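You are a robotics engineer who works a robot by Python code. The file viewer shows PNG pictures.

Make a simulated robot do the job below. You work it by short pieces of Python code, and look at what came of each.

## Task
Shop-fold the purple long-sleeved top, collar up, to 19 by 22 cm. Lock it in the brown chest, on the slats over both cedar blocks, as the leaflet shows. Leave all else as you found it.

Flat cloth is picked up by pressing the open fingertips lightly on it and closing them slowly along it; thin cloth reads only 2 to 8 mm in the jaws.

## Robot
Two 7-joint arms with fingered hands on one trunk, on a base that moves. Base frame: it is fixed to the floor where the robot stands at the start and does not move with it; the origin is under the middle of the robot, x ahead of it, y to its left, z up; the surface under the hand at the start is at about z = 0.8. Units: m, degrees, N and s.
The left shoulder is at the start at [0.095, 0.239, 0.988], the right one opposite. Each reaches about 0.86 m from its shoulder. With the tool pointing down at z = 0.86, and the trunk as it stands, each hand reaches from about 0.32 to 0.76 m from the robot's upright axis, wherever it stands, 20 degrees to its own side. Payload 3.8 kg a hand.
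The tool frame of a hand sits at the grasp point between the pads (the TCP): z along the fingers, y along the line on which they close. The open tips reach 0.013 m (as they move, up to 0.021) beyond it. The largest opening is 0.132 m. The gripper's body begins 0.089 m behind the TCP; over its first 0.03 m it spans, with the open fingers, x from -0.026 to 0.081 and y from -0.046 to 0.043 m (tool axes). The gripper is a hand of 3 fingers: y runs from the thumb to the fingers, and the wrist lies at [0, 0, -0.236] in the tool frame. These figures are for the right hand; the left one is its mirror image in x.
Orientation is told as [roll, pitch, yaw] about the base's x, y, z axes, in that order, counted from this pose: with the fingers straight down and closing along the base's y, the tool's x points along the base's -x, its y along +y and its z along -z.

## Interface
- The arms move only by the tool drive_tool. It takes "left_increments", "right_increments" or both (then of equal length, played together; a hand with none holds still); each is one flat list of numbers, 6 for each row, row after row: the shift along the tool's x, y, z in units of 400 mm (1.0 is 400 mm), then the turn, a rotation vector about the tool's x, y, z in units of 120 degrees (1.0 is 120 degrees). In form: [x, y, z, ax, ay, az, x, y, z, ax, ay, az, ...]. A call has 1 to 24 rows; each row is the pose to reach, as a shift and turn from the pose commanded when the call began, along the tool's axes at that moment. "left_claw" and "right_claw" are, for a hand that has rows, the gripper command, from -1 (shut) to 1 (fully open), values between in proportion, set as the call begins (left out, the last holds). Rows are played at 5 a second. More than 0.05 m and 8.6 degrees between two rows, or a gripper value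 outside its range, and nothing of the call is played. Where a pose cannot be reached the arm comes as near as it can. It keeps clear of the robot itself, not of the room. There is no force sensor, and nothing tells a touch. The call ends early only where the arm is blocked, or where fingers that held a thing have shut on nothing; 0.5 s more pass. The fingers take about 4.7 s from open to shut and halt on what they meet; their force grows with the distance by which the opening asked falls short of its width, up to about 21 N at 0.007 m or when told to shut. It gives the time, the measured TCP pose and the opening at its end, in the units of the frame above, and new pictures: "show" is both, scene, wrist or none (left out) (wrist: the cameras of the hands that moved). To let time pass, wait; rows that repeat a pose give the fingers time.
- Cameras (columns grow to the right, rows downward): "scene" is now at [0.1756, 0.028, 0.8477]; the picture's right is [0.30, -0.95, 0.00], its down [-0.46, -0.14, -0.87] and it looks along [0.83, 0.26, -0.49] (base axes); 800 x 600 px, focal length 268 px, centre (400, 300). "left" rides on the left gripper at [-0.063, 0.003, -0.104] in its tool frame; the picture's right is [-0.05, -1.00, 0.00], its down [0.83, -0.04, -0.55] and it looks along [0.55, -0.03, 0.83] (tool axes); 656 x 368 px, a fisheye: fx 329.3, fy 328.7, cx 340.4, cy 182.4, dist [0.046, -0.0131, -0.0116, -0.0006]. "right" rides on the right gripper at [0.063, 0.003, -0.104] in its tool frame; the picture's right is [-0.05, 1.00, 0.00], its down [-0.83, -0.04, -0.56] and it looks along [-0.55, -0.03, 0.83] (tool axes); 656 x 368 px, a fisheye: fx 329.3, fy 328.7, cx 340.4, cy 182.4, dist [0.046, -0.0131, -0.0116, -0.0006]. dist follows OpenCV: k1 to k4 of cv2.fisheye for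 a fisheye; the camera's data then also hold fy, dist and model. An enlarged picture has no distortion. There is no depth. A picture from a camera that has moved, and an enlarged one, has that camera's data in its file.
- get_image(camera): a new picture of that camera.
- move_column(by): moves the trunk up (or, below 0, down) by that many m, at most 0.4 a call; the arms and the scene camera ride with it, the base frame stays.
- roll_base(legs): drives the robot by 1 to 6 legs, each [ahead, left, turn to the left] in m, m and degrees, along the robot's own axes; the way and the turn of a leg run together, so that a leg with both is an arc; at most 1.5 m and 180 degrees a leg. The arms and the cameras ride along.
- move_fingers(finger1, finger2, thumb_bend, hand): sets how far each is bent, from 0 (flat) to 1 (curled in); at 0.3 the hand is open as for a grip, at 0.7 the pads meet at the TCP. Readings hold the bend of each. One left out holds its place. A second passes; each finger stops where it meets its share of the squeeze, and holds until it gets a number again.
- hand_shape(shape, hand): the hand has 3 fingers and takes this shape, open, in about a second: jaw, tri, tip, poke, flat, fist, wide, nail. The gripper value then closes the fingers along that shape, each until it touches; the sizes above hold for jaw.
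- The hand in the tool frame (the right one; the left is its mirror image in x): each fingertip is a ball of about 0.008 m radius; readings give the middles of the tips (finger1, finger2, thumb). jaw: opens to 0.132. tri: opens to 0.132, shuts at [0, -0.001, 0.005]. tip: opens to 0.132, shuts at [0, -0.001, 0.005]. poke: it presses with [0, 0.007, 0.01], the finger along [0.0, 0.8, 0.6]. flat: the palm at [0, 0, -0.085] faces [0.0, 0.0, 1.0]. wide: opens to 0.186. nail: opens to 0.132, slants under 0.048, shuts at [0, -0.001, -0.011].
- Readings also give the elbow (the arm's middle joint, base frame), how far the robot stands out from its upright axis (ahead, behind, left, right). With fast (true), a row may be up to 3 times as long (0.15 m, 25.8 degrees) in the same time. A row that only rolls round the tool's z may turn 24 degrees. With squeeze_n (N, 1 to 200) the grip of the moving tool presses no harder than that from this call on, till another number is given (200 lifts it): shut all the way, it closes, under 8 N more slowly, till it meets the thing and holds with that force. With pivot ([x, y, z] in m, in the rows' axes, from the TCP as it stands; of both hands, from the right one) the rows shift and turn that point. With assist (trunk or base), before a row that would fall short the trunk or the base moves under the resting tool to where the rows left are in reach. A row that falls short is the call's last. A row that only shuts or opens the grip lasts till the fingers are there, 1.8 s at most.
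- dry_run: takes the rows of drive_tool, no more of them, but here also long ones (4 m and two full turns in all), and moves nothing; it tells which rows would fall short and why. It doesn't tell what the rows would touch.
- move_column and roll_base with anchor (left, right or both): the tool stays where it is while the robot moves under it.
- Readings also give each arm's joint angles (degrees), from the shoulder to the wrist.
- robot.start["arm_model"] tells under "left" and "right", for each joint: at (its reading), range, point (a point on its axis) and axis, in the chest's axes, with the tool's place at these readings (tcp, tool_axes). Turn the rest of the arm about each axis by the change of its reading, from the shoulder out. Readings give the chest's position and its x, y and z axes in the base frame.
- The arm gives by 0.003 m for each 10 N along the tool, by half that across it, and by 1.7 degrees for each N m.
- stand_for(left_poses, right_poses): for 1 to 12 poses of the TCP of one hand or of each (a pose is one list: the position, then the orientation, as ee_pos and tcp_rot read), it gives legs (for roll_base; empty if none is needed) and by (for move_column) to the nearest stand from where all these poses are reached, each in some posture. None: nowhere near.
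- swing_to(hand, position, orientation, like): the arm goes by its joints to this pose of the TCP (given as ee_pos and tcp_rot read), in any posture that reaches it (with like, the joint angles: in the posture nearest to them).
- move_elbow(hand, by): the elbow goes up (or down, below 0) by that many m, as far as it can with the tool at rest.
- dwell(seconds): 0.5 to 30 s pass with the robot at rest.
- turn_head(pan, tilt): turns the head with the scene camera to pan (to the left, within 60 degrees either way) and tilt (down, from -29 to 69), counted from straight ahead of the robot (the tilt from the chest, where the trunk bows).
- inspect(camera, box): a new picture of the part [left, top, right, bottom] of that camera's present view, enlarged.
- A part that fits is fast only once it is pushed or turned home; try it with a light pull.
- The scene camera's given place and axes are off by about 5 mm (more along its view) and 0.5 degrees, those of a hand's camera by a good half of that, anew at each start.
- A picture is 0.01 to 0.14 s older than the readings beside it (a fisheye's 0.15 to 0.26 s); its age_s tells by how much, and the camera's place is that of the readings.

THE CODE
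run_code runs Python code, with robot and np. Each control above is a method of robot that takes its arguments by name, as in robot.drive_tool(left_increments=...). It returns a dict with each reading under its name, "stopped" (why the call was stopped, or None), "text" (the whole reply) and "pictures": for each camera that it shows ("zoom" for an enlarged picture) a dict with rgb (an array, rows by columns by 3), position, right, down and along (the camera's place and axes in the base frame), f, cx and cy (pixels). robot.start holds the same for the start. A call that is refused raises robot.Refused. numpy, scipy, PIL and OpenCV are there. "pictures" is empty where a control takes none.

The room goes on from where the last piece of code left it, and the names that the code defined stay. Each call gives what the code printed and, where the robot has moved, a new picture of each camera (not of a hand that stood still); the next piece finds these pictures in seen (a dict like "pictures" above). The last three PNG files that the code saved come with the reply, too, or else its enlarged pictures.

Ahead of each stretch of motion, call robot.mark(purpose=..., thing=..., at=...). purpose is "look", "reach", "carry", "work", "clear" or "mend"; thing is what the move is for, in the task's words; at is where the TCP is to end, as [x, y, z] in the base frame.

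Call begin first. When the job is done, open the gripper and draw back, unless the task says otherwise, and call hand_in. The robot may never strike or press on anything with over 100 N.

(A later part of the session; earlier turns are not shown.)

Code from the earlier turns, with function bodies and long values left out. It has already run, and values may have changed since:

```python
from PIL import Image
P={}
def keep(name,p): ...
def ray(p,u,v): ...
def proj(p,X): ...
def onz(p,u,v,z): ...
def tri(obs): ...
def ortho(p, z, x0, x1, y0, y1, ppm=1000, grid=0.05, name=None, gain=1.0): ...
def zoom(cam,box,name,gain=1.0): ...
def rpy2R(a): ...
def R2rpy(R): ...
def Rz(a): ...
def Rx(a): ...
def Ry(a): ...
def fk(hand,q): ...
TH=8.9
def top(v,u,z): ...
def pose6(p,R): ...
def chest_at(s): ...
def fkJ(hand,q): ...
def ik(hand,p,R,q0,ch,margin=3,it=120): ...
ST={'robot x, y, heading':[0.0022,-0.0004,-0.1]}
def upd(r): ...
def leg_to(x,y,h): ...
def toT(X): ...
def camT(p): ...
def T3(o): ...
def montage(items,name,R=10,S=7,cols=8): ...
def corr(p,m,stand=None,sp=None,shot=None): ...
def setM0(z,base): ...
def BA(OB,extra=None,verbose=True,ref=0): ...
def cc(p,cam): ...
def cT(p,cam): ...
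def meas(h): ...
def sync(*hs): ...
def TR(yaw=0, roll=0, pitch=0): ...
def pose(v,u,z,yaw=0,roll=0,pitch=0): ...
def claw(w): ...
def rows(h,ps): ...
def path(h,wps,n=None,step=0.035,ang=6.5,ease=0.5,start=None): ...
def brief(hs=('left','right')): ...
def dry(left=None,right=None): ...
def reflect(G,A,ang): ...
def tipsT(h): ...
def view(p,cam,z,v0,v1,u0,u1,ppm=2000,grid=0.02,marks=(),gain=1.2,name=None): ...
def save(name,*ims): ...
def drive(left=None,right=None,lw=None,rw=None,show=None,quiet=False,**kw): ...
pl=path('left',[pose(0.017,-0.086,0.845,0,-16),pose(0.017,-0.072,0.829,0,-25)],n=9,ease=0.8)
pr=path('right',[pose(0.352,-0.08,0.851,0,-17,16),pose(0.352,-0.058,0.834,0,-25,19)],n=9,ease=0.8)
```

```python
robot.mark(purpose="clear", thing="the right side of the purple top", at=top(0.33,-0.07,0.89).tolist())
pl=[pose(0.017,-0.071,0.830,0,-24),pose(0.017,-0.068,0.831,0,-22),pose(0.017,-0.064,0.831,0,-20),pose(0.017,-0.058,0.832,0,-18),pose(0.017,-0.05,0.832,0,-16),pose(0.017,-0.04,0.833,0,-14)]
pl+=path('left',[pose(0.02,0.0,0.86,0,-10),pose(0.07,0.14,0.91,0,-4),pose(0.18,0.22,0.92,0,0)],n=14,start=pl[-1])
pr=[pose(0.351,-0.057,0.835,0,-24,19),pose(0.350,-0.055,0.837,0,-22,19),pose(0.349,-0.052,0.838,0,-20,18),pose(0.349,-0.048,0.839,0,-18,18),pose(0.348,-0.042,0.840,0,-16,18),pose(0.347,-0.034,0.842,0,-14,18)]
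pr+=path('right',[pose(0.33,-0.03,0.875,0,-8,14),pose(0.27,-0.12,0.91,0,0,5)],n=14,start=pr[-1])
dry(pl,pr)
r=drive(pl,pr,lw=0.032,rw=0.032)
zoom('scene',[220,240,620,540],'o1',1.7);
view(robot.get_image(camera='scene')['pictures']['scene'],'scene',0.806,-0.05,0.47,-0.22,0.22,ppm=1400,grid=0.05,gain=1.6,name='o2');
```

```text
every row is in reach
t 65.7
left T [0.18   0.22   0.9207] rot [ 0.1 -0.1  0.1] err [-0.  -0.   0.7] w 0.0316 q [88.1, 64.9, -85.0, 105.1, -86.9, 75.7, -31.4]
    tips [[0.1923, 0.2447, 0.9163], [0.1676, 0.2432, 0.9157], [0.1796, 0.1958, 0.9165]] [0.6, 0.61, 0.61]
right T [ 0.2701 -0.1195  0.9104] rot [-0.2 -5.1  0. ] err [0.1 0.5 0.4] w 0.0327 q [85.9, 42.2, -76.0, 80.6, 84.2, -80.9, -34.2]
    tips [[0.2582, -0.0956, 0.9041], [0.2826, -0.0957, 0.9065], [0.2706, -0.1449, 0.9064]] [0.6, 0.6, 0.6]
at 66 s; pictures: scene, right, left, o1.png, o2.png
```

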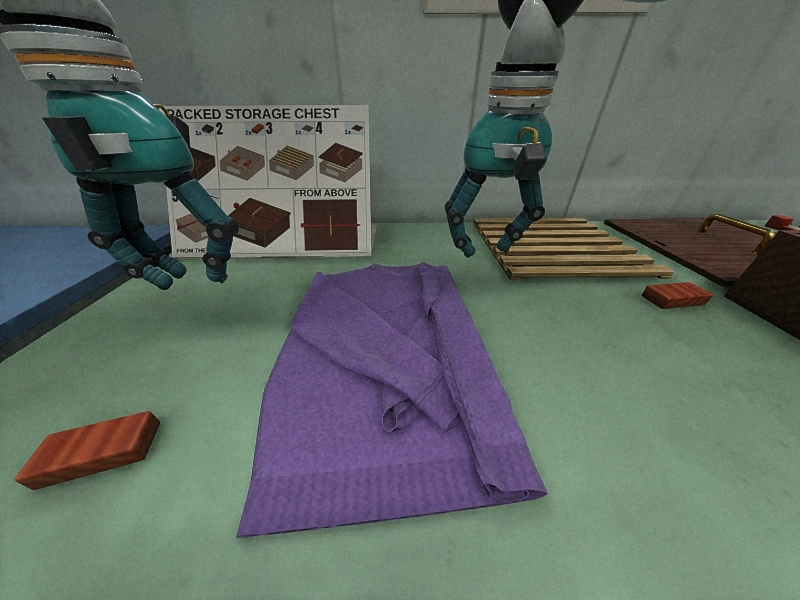

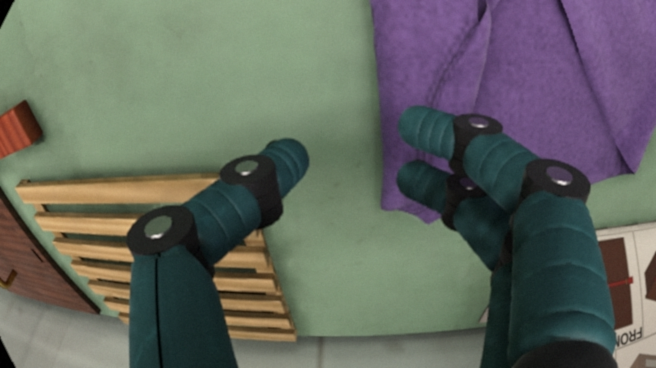

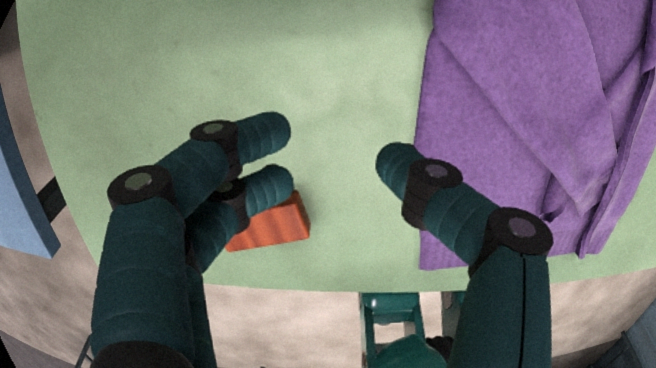

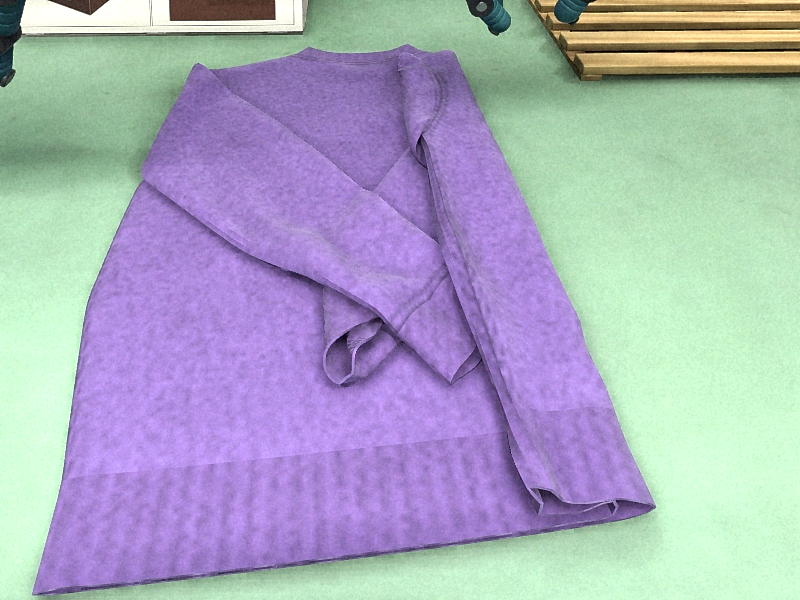

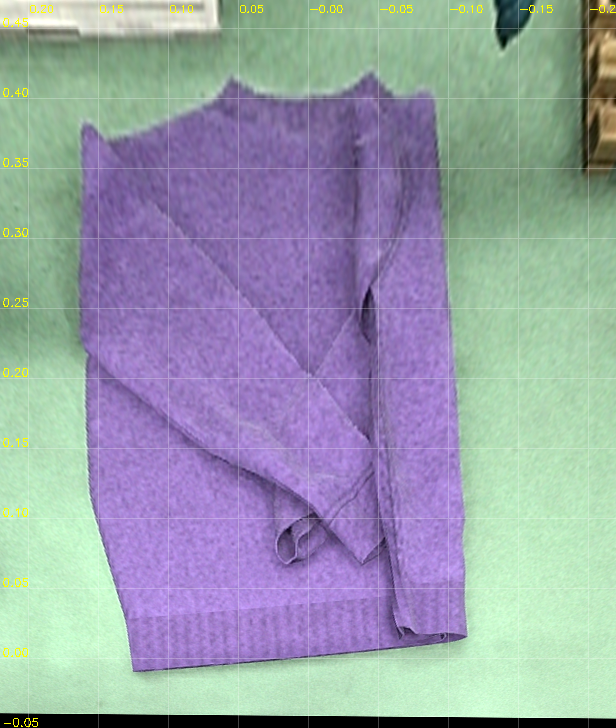

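```python
robot.mark(purpose="reach", thing="the left side of the purple top", at=top(0.333,0.153,0.845).tolist())
pl=path('left',[pose(0.30,0.18,0.90,0,0,2),pose(0.333,0.153,0.845,0,-1,1)],n=13,ease=0.9)
pr=path('right',[pose(0.14,-0.04,0.90,2,0,0),pose(0.04,0.08,0.875,5,-1),pose(0.017,0.1155,0.838,6,-2)],n=16,ease=0.9)
dry(pl,pr)
r=drive(pl,pr,show='both')
pp=r['pictures']
save('o1',view(pp['left'],'left',0.81,0.26,0.42,0.07,0.25,marks=tipsT('left')),view(pp['right'],'right',0.804,-0.05,0.12,0.03,0.21,marks=tipsT('right')))
```

```text
every row is in reach
t 69.5
left T [0.333  0.1534 0.846 ] rot [-1.  -1.5 -0. ] err [-0.   0.4  1. ] w 0.0316 q [86.0, 32.4, -85.4, 50.2, -84.9, 73.1, -55.0]
    tips [[0.3455, 0.178, 0.8414], [0.3209, 0.1766, 0.8403], [0.3327, 0.1291, 0.8422]] [0.6, 0.61, 0.61]
right T [0.0175 0.1156 0.8374] rot [-1.9  0.   5.9] err [ 0.4  0.2 -0.6] w 0.0327 q [86.5, 9.0, -84.0, 95.9, 76.8, -83.7, 8.5]
    tips [[0.0027, 0.138, 0.8315], [0.0271, 0.1404, 0.8317], [0.0202, 0.0903, 0.8341]] [0.6, 0.6, 0.6]
at 69 s; pictures: scene, right, left, o1.png
```

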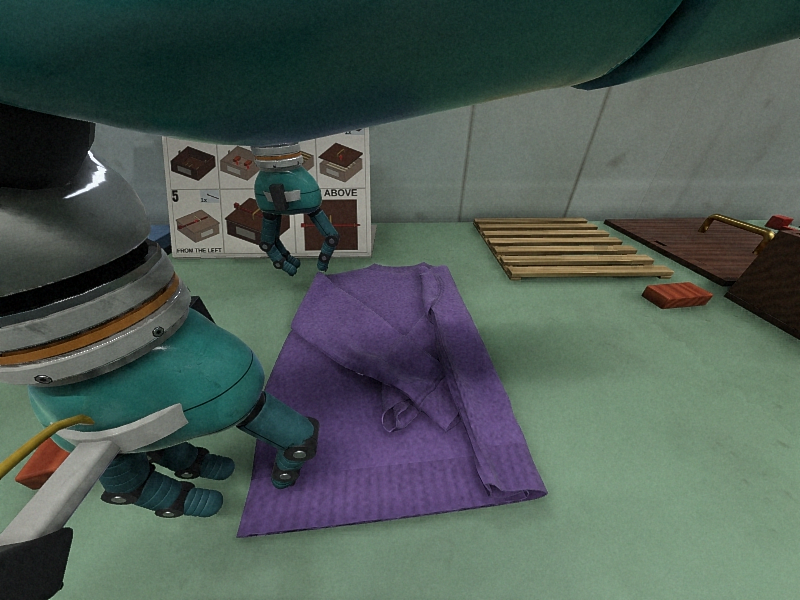

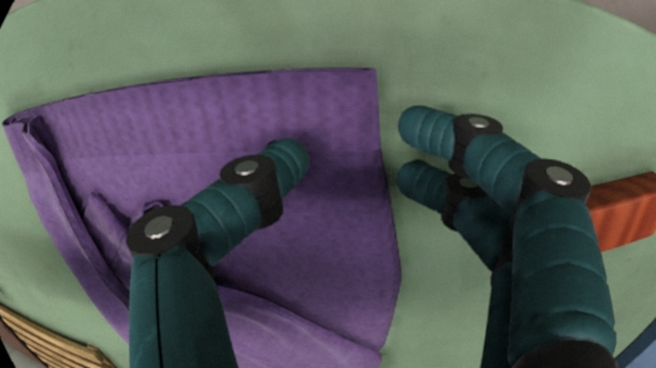

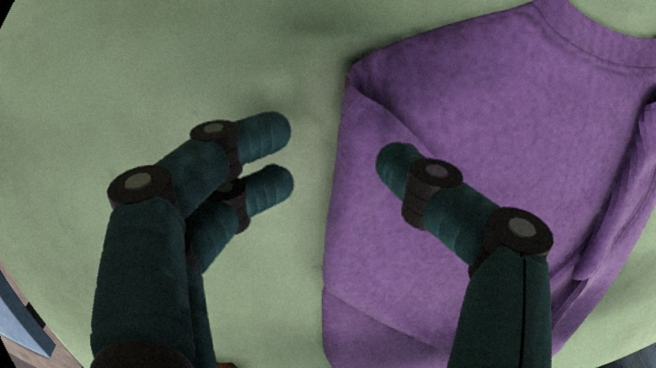

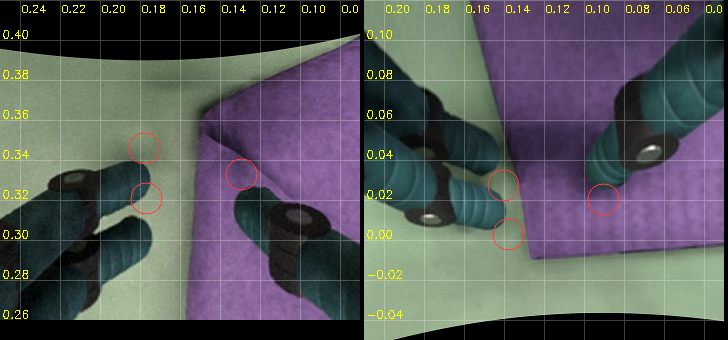

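```python
robot.mark(purpose="reach", thing="the left side of the purple top", at=top(0.332,0.146,0.812).tolist())
pl=path('left',[pose(0.332,0.146,0.8115,0,-2,0)],n=6,ease=1)
pr=path('right',[pose(0.016,0.1175,0.8135,6,-2)],n=6,ease=1)
r=drive(pl,pr)
```

```text
t 71.1
left T [0.3323 0.1455 0.814 ] rot [-2.2 -0.4 -0. ] err [ 0.4 -0.5  2.5] w 0.0321 q [83.3, 27.9, -85.0, 43.0, -84.2, 71.5, -58.8]
    tips [[0.3447, 0.17, 0.8086], [0.32, 0.1686, 0.808], [0.333, 0.1214, 0.8109]] [0.6, 0.61, 0.61]
right T [0.0163 0.1184 0.8169] rot [-1.7  0.   5.8] err [0.1 0.9 3.4] w 0.0332 q [84.6, 7.8, -85.7, 93.8, 74.9, -82.0, 7.8]
    tips [[0.0021, 0.1401, 0.8114], [0.0259, 0.1431, 0.8113], [0.019, 0.093, 0.8136]] [0.61, 0.61, 0.6]
at 71 s; pictures: scene, right, left
```

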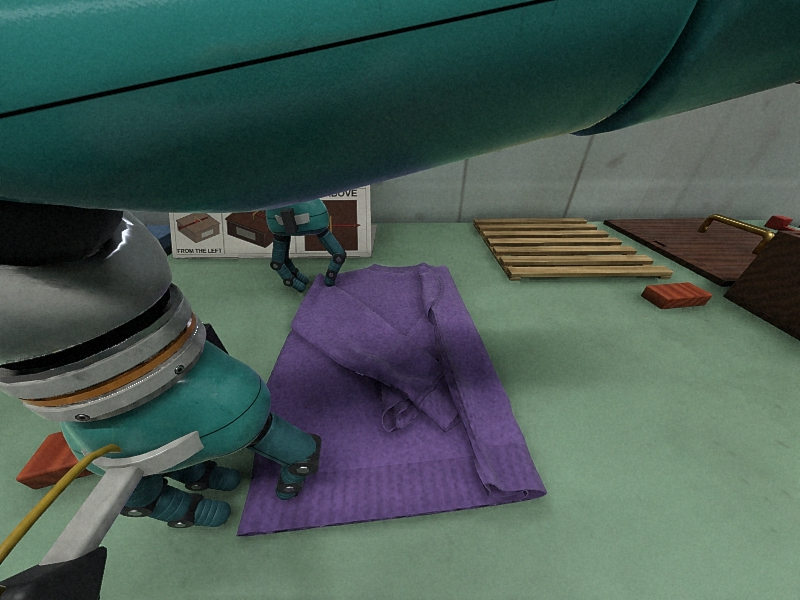

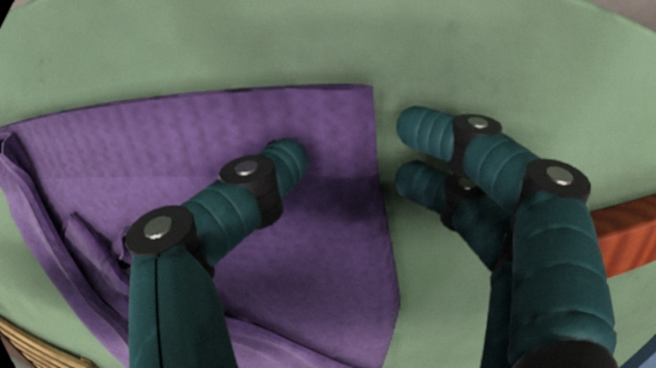

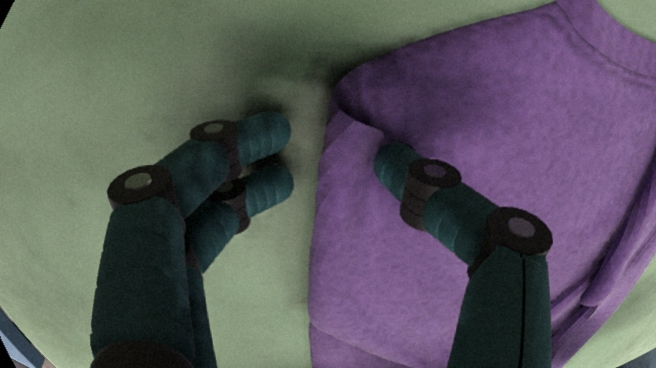

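```python
robot.mark(purpose="work", thing="pinch the left side of the purple top", at=top(0.332,0.128,0.812).tolist())
du=[0.0035,0.007,0.0105,0.014,0.0165,0.018,0.018]
pl=[pose(0.332,0.146-d,0.811,0,-1.5,0) for d in du]
pr=[pose(0.016+0.1*d,0.1175-d,0.8133,6,-0.7) for d in du]
r=drive(pl,pr,lw=0,rw=0)
a=zoom('left',[260,70,440,230],'t1',1.8);b=zoom('right',[260,60,440,220],'t2',1.6)
save('o1',np.array(Image.open('t1.png')),np.array(Image.open('t2.png')))
import os;os.remove('t1.png');os.remove('t2.png')
```

```text
t 73.0
left T [0.3325 0.1289 0.8156] rot [-1.6 -0.1  0.1] err [0.4 0.9 4.6] w 0.0 q [84.2, 24.7, -85.2, 39.8, -84.3, 72.6, -58.4]
    tips [[0.3444, 0.1351, 0.808], [0.3205, 0.1354, 0.8082], [0.3325, 0.1197, 0.8115]] [0.7, 0.7, 0.7]
right T [0.0177 0.102  0.818 ] rot [-0.4 -0.3  5.9] err [-0.5  2.4  4.7] w 0.0 q [83.7, 11.7, -85.8, 98.5, 73.6, -81.0, 8.5]
    tips [[0.005, 0.1061, 0.8115], [0.0292, 0.1075, 0.8118], [0.0178, 0.094, 0.8145]] [0.71, 0.71, 0.7]
at 73 s; pictures: scene, right, left, o1.png
```

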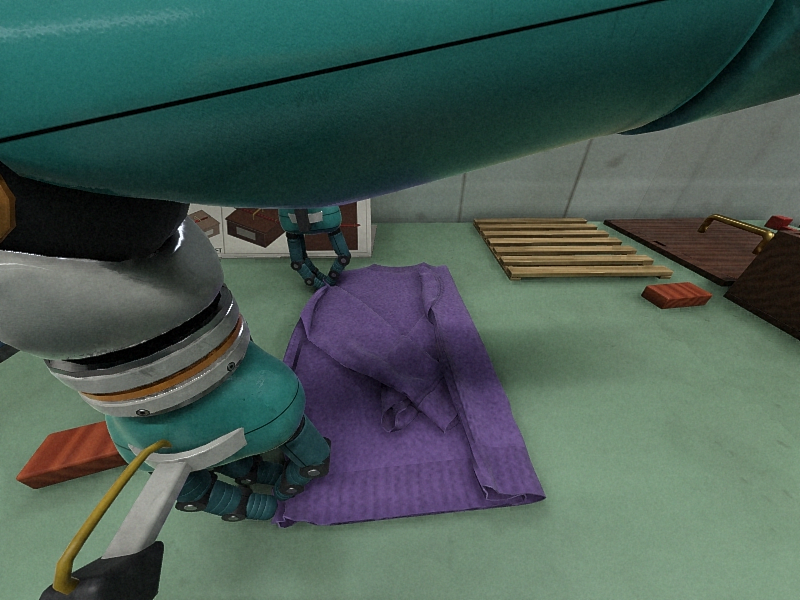

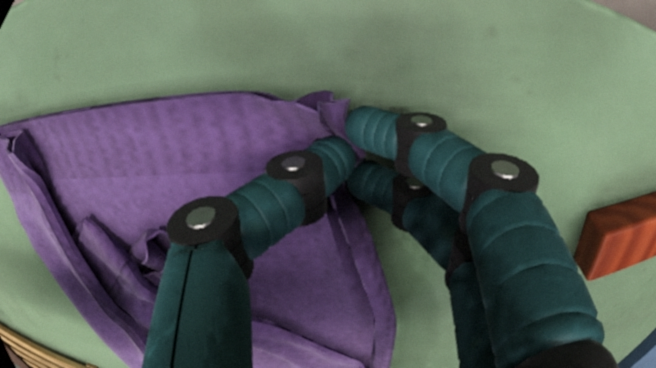

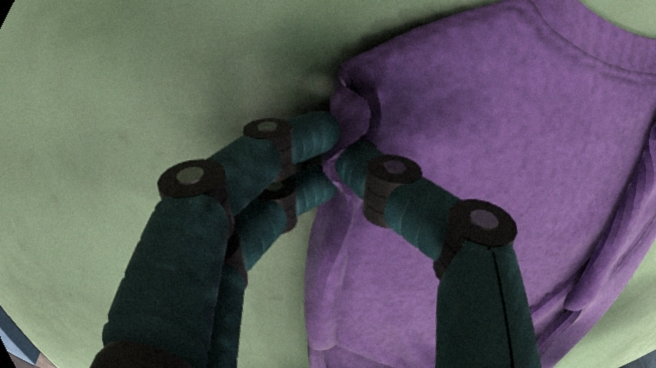

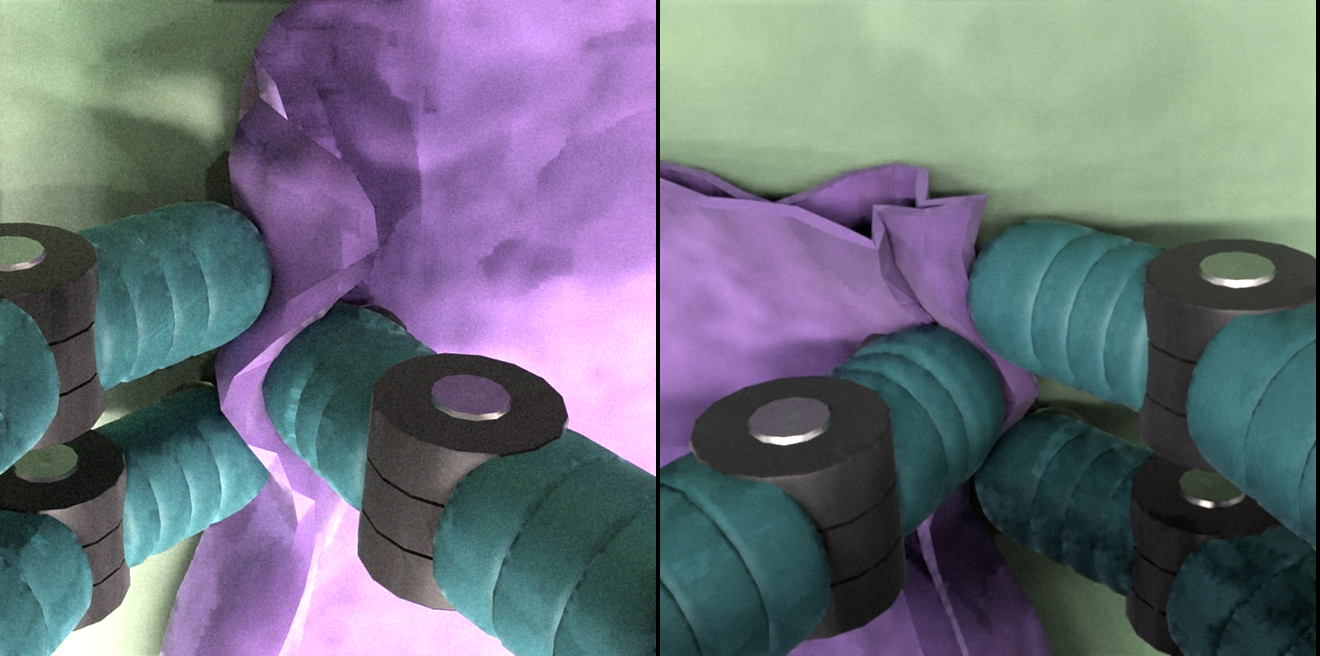

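```python
robot.mark(purpose="work", thing="fold the left side of the purple top", at=top(0.35,0.068,0.832).tolist())
pl=path('left',[pose(0.340,0.128,0.832,0,2,5),pose(0.349,0.114,0.852,0,8,11),pose(0.350,0.089,0.849,0,17,16),pose(0.350,0.068,0.833,0,25,19)],n=17,ease=0.8)
pr=path('right',[pose(0.018,0.098,0.832,5,1),pose(0.018,0.082,0.850,4,7),pose(0.018,0.056,0.846,4,16),pose(0.019,0.037,0.830,4,25)],n=17,ease=0.8)
dry(pl,pr)
r=drive(pl,pr,show='both');pp=r['pictures']
save('o1',view(pp['left'],'left',0.806,0.12,0.42,-0.12,0.16,ppm=2000,gain=1.8),view(pp['right'],'right',0.804,-0.04,0.26,-0.14,0.14,ppm=2000,gain=1.6))
```

```text
every row is in reach
t 77.1
left T [0.3496 0.0679 0.8347] rot [ 24.9 -19.1   0. ] err [-0.4 -0.2  1.7] w 0.0 q [91.6, 5.1, -100.4, 33.6, -104.0, 76.6, -31.2]
    tips [[0.3623, 0.075, 0.8352], [0.3389, 0.0754, 0.8267], [0.3515, 0.0632, 0.8276]] [0.71, 0.71, 0.7]
right T [0.0199 0.0371 0.8306] rot [24.8 -1.9  3.6] err [0.8 0.3 0.6] w 0.0 q [69.8, 39.5, -81.8, 122.6, 61.3, -59.4, 5.0]
    tips [[0.0073, 0.043, 0.8284], [0.0318, 0.0437, 0.8285], [0.0206, 0.0341, 0.8244]] [0.71, 0.71, 0.7]
at 77 s; pictures: scene, right, left, o1.png
```

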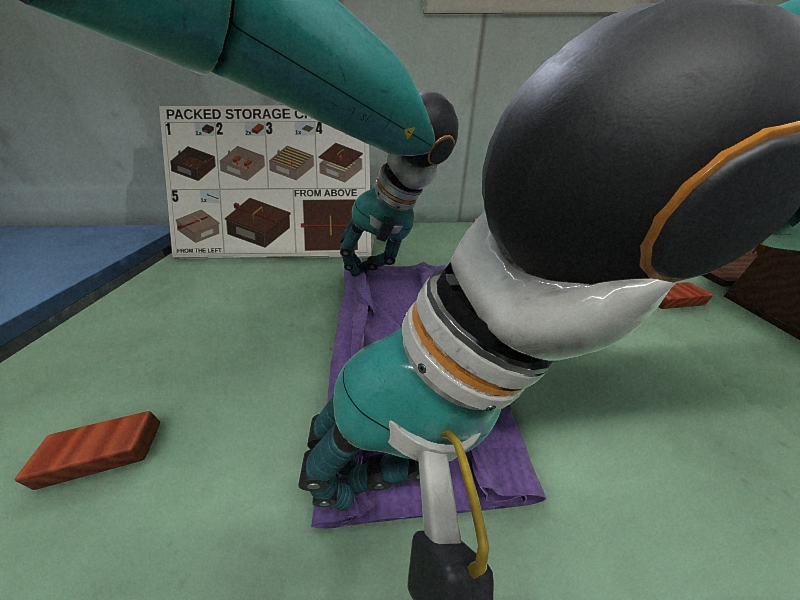

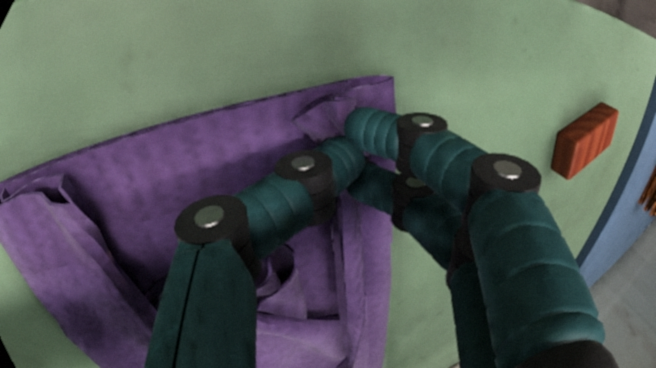

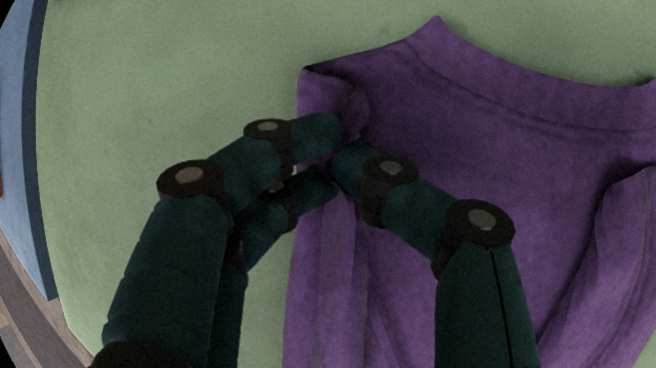

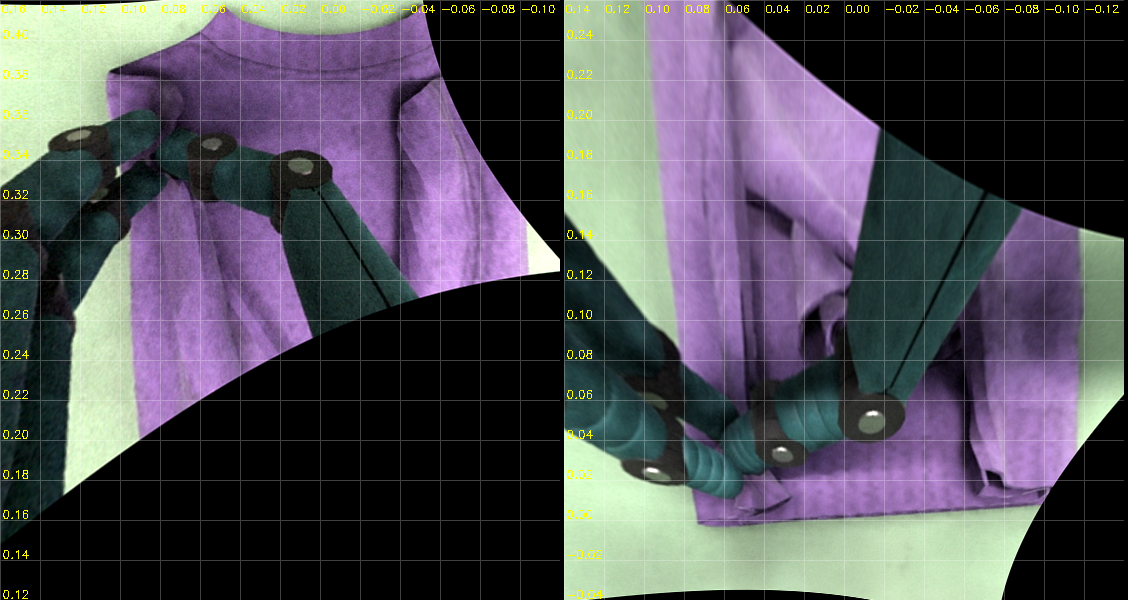

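```python
robot.mark(purpose="clear", thing="the left side of the purple top", at=top(0.30,0.13,0.91).tolist())
pr=[pose(0.019,0.036,0.832,4,24),pose(0.019,0.033,0.833,4,22),pose(0.019,0.029,0.833,4,20),pose(0.019,0.023,0.833,4,18),pose(0.019,0.015,0.833,4,16),pose(0.019,0.005,0.834,4,14)]
pr+=path('right',[pose(0.025,-0.035,0.862,8,10),pose(0.10,-0.14,0.91,30,8),pose(0.20,-0.17,0.92,55,8)],n=16,start=pr[-1])
pl=[pose(0.349,0.067,0.834,0,24,19),pose(0.348,0.065,0.835,0,22,19),pose(0.347,0.062,0.835,0,20,18),pose(0.347,0.058,0.835,0,18,18),pose(0.346,0.051,0.836,0,16,18),pose(0.345,0.042,0.838,0,14,18)]
pl+=path('left',[pose(0.33,0.038,0.873,4,8,14),pose(0.28,0.12,0.91,28,-2,5),pose(0.24,0.17,0.92,55,-8,0)],n=16,start=pl[-1])
dry(pl,pr)
r=drive(pl,pr,lw=0.032,rw=0.032)
zoom('scene',[240,240,620,540],'o1',1.7);
view(robot.get_image(camera='scene')['pictures']['scene'],'scene',0.808,-0.05,0.47,-0.2,0.2,ppm=1400,grid=0.05,gain=1.6,name='o2');
```

```text
every row is in reach
t 82.2
left T [0.2397 0.1701 0.9199] rot [-4.7  6.6 54.8] err [-0.3  0.1 -0.1] w 0.0335 q [88.4, 55.9, -83.6, 88.8, -80.3, 71.5, 14.8]
    tips [[0.2275, 0.1925, 0.9119], [0.214, 0.173, 0.9142], [0.2609, 0.1547, 0.9182]] [0.6, 0.61, 0.6]
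right T [ 0.1998 -0.1694  0.9198] rot [ 4.7 -6.7 54.5] err [-0.3  0.6 -0.2] w 0.0335 q [83.3, 59.7, -77.3, 98.6, 95.1, -74.1, -90.1]
    tips [[0.1733, -0.1639, 0.9153], [0.1866, -0.1455, 0.9183], [0.2199, -0.1826, 0.9137]] [0.6, 0.6, 0.6]
at 82 s; pictures: scene, right, left, o1.png, o2.png
```

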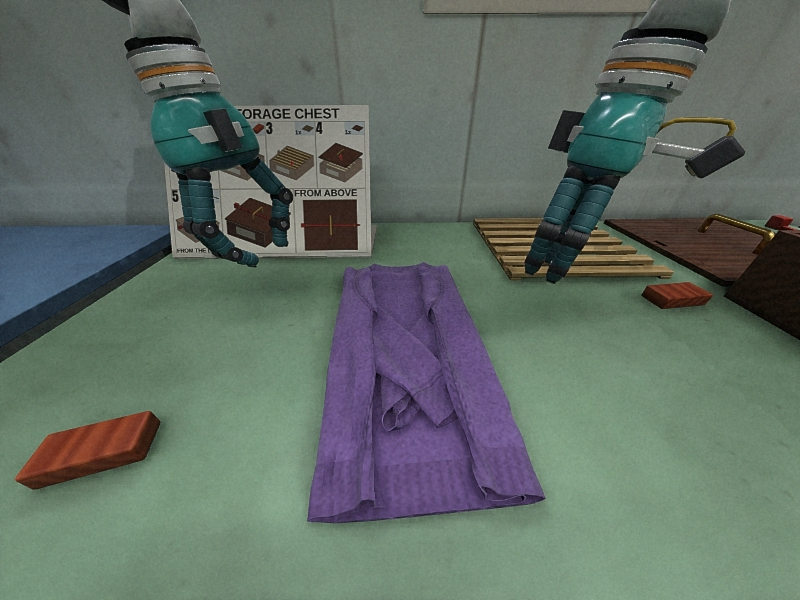

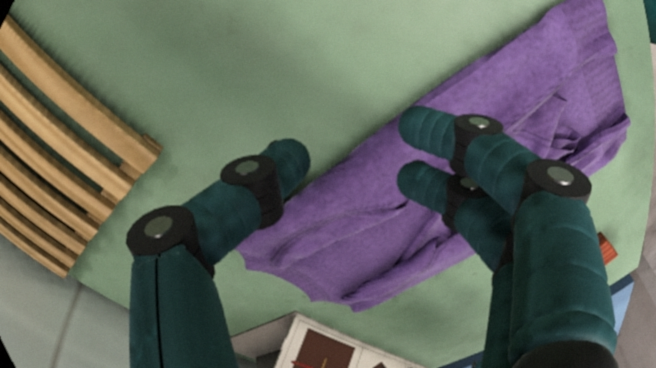

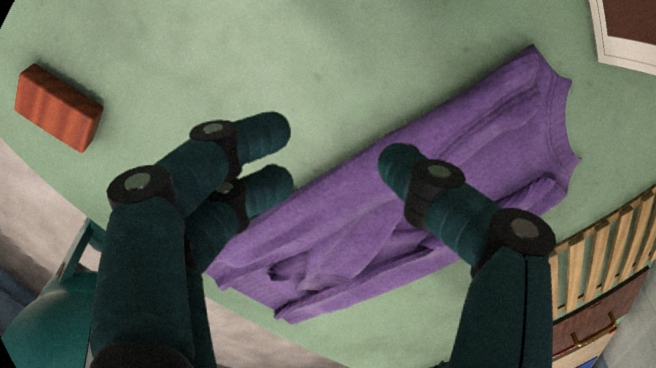

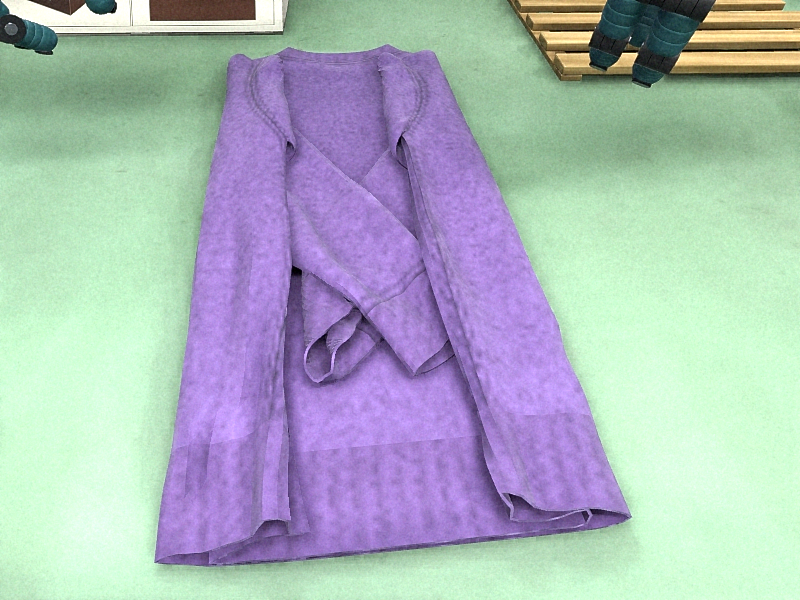

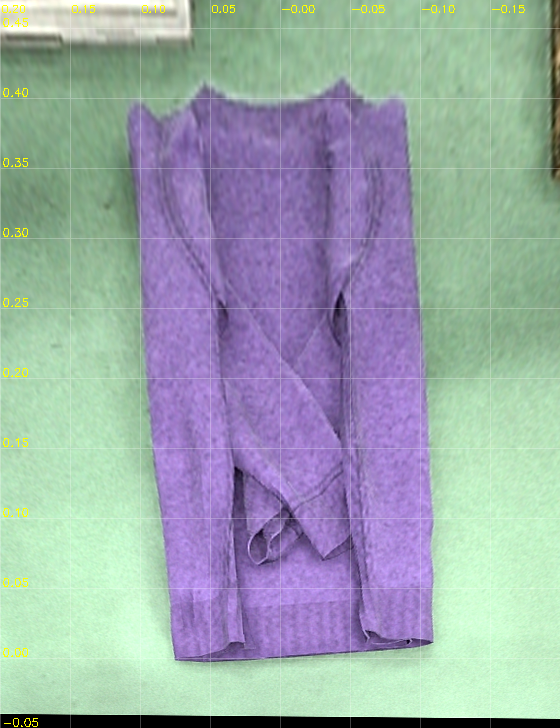

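```python
P['d_s']=seen['scene'];P['d_l']=seen['left'];P['d_r']=seen['right']
save('o1',view(seen['left'],'left',0.806,0.28,0.45,-0.13,0.15,gain=1.6),view(seen['right'],'right',0.806,0.28,0.45,-0.13,0.15,gain=1.6))
def reachq(h,ps,base,s=1,q0=None):
    # base=(v,u,heading in table frame)
    bp=top(base[0],base[1],0);Rb=Rz(TH+base[2]);cp,cR=chest_at(s);ch=(bp+Rb@cp,Rb@cR)
    q=q0 if q0 is not None else ST[h+'_joint angles'];out=[]
    for p,R in ps:
        q,e,pts=ik(h,p,R,q,ch);out.append((round(e*1000,1),np.round(q).astype(int).tolist()))
    return out
print(toT([ST['robot x, y, heading'][0],ST['robot x, y, heading'][1],0]))
for bv in(-0.267,-0.24,-0.215):
    print(bv)
    for x in reachq('left',[pose(0.385,0.08,0.815,93,-12,-2),pose(0.21,0.07,0.95,93,-12,0),pose(0.06,0.06,0.84,93,-12,0)],(bv,0,-0.6)):print('  L',x)
    for x in reachq('right',[pose(0.385,-0.06,0.815,93,12,-2),pose(0.21,-0.07,0.95,93,12,0),pose(0.06,-0.08,0.84,93,12,0)],(bv,0,-0.6)):print('  R',x)
for v in(0.06,0.02,-0.01):
    print(v);dry([pose(0.2,0.075,0.93,93,-12),pose(v,0.06,0.84,93,-12)],[pose(0.2,-0.07,0.93,93,12),pose(v,-0.08,0.84,93,12)])
for rl in(4,8):
    print('roll',rl);dry([pose(0.3,0.08,0.83,93,-rl)],[pose(0.3,-0.06,0.83,93,rl)])
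```

```text
[-0.26695201  0.00187864  0.        ]
-0.267
  L (np.float64(31.1), [85, 15, -83, 17, -71, 71, 19])
  L (np.float64(0.0), [96, 50, -86, 94, -77, 67, 65])
  L (np.float64(0.1), [88, 50, -97, 122, -104, 55, 97])
code10:30: RuntimeWarning: divide by zero encountered in scalar divide
  dq=np.degrees(dq);dq*=min(1,12/np.abs(dq).max())
  R (np.float64(39.2), [86, 6, -76, 5, 103, -72, -169])
  R (np.float64(109.7), [100, 6, -132, 5, 161, -99, -169])
  R (np.float64(200.7), [85, -2, -136, 5, 161, -97, -169])
-0.24
  L (np.float64(10.4), [85, 14, -84, 17, -71, 72, 19])
  L (np.float64(0.1), [96, 52, -87, 101, -79, 66, 69])
  L (np.float64(0.1), [88, 50, -98, 128, -109, 56, 103])
  R (np.float64(18.2), [86, 6, -76, 5, 103, -74, -169])
  R (np.float64(128.9), [100, 5, -132, 5, 161, -101, -169])
  R (np.float64(218.4), [84, -3, -136, 5, 161, -98, -169])
-0.215
  L (np.float64(0.2), [84, 22, -83, 33, -74, 70, 28])
  L (np.float64(0.0), [95, 54, -85, 107, -81, 66, 74])
  L (np.float64(0.1), [85, 50, -97, 132, -113, 59, 108])
  R (np.float64(0.2), [84, 13, -75, 22, 99, -74, -162])
  R (np.float64(0.0), [88, 51, -75, 106, 94, -74, -112])
  R (np.float64(0.0), [75, 53, -86, 133, 67, -66, -85])
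0.06
every row is in reach
0.02
every row is in reach
-0.01
every row is in reach
roll 4
every row is in reach
roll 8
every row is in reach
at 82 s; pictures: scene, o1.png
```

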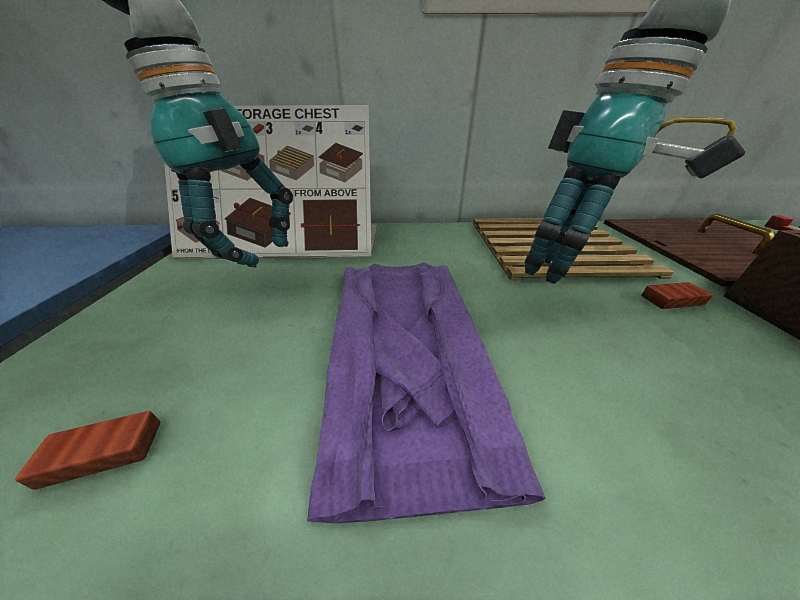

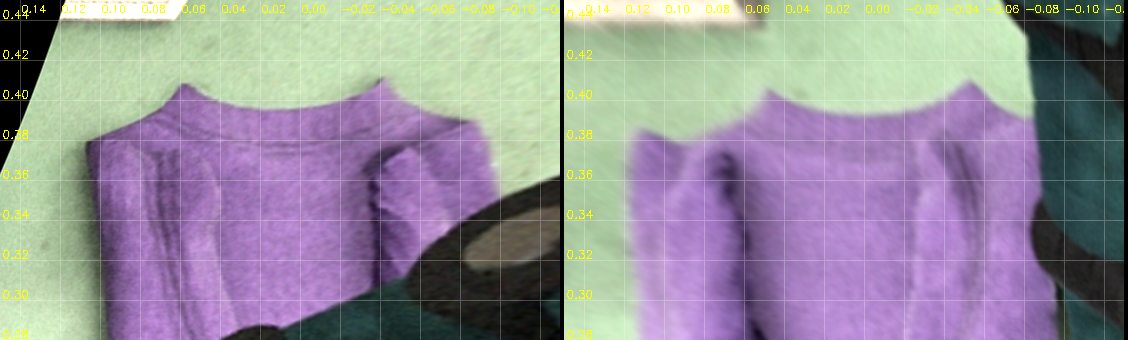

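```python
robot.mark(purpose="reach", thing="the shoulders of the purple top", at=top(0.379,0.008,0.845).tolist())
r=upd(robot.roll_base(legs=[[0.06,0.006,0]]));sync()
print(r['stopped'],ST['robot x, y, heading'],toT([ST['robot x, y, heading'][0],ST['robot x, y, heading'][1],0]))
pl=path('left',[pose(0.355,0.105,0.885,80,-7,0),pose(0.3765,0.081,0.843,90,-6,-3)],n=12,ease=0.8)
pr=path('right',[pose(0.35,-0.095,0.885,80,7,0),pose(0.3815,-0.065,0.843,92,6,-3)],n=12,ease=0.8)
dry(pl+[pose(0.3765,0.081,0.811,90,-6,-3)],pr+[pose(0.3815,-0.065,0.812,92,6,-3)])
```

```text
None [-0.052, 0.3922, 8.3] [-0.20627277  0.01059589  0.        ]
every row is in reach
at 84 s; pictures: scene, right, left
```

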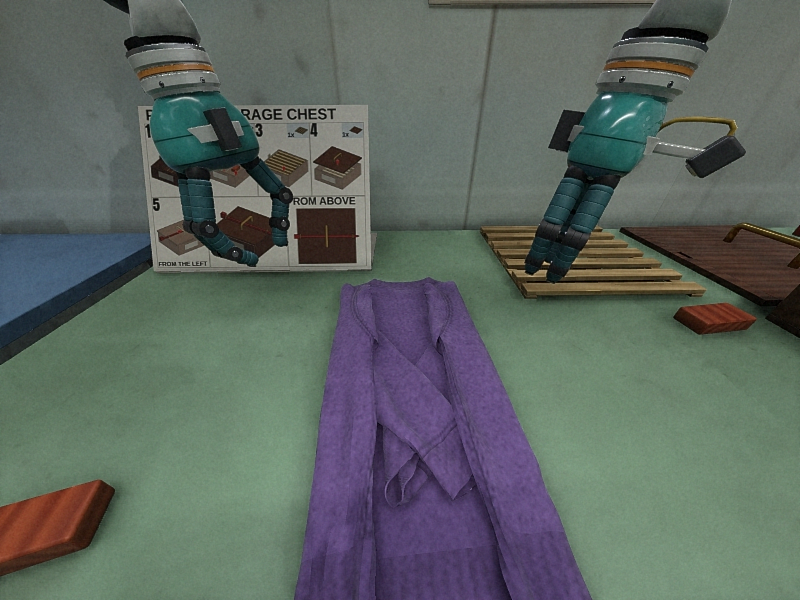

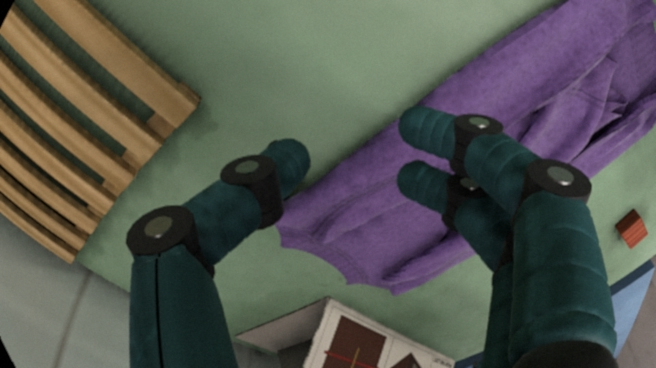

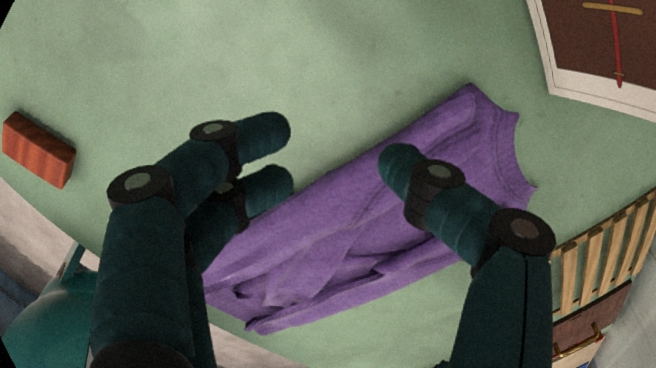

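```python
r=drive(pl,pr,show='both');pp=r['pictures']
save('o1',view(pp['left'],'left',0.806,0.30,0.46,-0.02,0.16,marks=tipsT('left'),gain=1.6),view(pp['right'],'right',0.806,0.30,0.46,-0.14,0.04,marks=tipsT('right'),gain=1.6))
```

```text
t 87.2
left T [0.3772 0.0823 0.8433] rot [ 2.6  6.2 90.2] err [0.5 1.4 0.3] w 0.0335 q [87.5, 23.9, -85.6, 42.8, -77.8, 73.9, 34.6]
    tips [[0.3537, 0.0938, 0.8383], [0.3539, 0.0701, 0.8404], [0.403, 0.0816, 0.8383]] [0.6, 0.61, 0.6]
right T [ 0.3826 -0.0649  0.8436] rot [ 2.8 -6.1 91.4] err [1.1 0.3 0.6] w 0.0335 q [85.6, 19.0, -76.6, 34.8, 94.3, -78.4, -151.2]
    tips [[0.3583, -0.0763, 0.8384], [0.3578, -0.0537, 0.8411], [0.4069, -0.0636, 0.8383]] [0.6, 0.6, 0.6]
at 87 s; pictures: scene, right, left, o1.png
```

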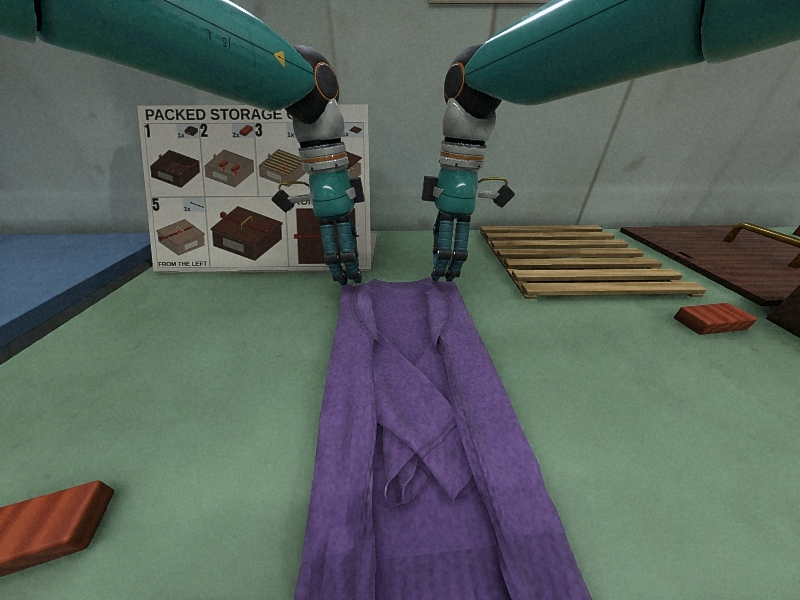

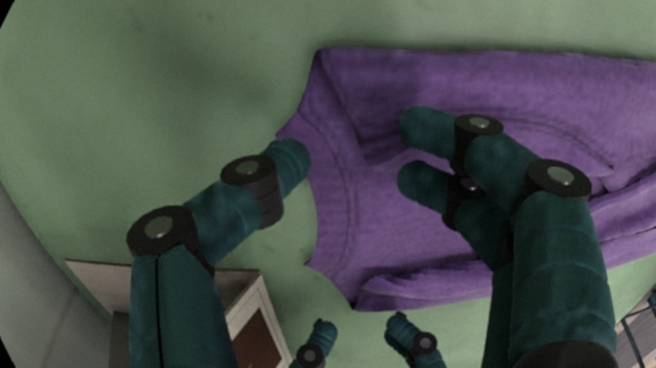

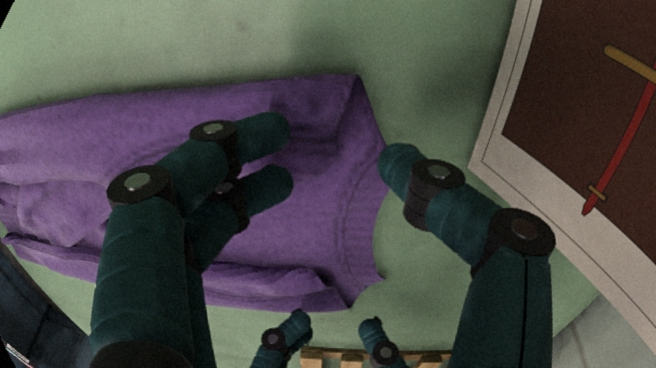

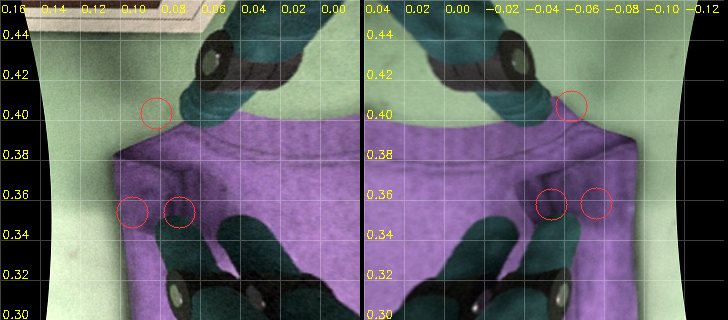

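```python
robot.mark(purpose="reach", thing="the shoulders of the purple top", at=top(0.379,0.005,0.813).tolist())
pl=path('left',[pose(0.3765,0.081,0.812,90,-6,-3)],n=6,ease=1)
pr=path('right',[pose(0.381,-0.072,0.8135,92,6,-3)],n=6,ease=1)
r=drive(pl,pr)
```

```text
t 88.9
left T [0.3768 0.0822 0.816 ] rot [ 2.9  6.2 90.2] err [0.1 1.3 4. ] w 0.034 q [85.2, 20.4, -85.9, 37.0, -78.1, 72.6, 31.5]
    tips [[0.3531, 0.0939, 0.8116], [0.3534, 0.0701, 0.8133], [0.4026, 0.0816, 0.8108]] [0.61, 0.61, 0.6]
right T [ 0.381  -0.0716  0.8156] rot [ 2.9 -6.2 91.3] err [-0.1  0.3  2.1] w 0.0338 q [83.2, 16.6, -76.3, 29.9, 93.5, -76.6, -154.5]
    tips [[0.3566, -0.083, 0.8104], [0.3562, -0.0604, 0.8132], [0.4052, -0.0703, 0.8102]] [0.61, 0.6, 0.6]
at 89 s; pictures: scene, right, left
```

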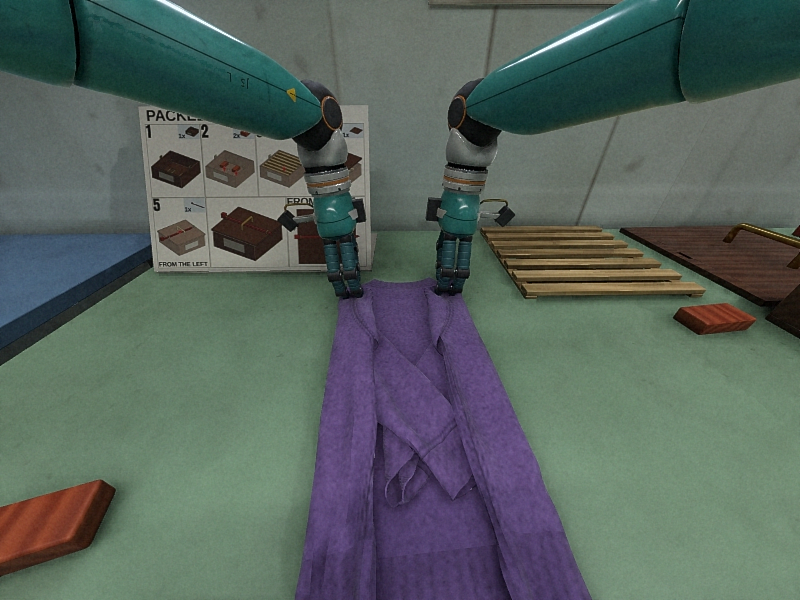

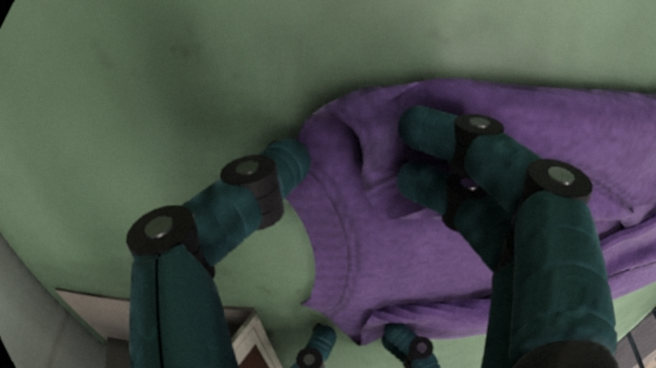

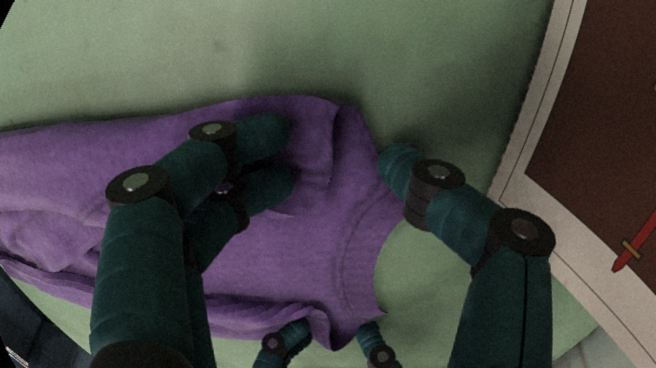

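```python
robot.mark(purpose="work", thing="pinch the shoulders of the purple top", at=top(0.361,0.005,0.812).tolist())
du=[0.0035,0.007,0.0105,0.014,0.0165,0.0185,0.0185]
pl=[pose(0.3765-d,0.081,0.8118,90,-6,-4.5-60*d) for d in du]
pr=[pose(0.381-d,-0.072,0.8123,92,6,-3.3-60*d) for d in du]
r=drive(pl,pr,lw=0,rw=0)
def zz(cam,box,g=1.6):
    p=robot.inspect(camera=cam,box=box)['pictures']['zoom'];return np.clip(p['rgb']*float(g),0,255).astype(np.uint8)
save('o1',zz('left',[250,60,440,250],1.9),zz('right',[250,60,440,250]))
```

```text
t 90.8
left T [0.3587 0.0819 0.8165] rot [ 5.4  5.9 90.5] err [0.5 0.9 4.7] w 0.0 q [85.1, 22.6, -86.0, 42.1, -77.6, 74.0, 34.5]
    tips [[0.352, 0.0938, 0.8105], [0.3538, 0.0692, 0.812], [0.3705, 0.0807, 0.8111]] [0.71, 0.71, 0.7]
right T [ 0.3626 -0.0717  0.8168] rot [ 4.2 -6.1 91.6] err [0.1 0.3 4.5] w 0.0 q [83.0, 21.5, -79.2, 40.5, 95.5, -76.1, -149.0]
    tips [[0.3561, -0.0832, 0.8112], [0.355, -0.0596, 0.8124], [0.3724, -0.0719, 0.8107]] [0.7, 0.7, 0.7]
at 91 s; pictures: scene, right, left, o1.png
```

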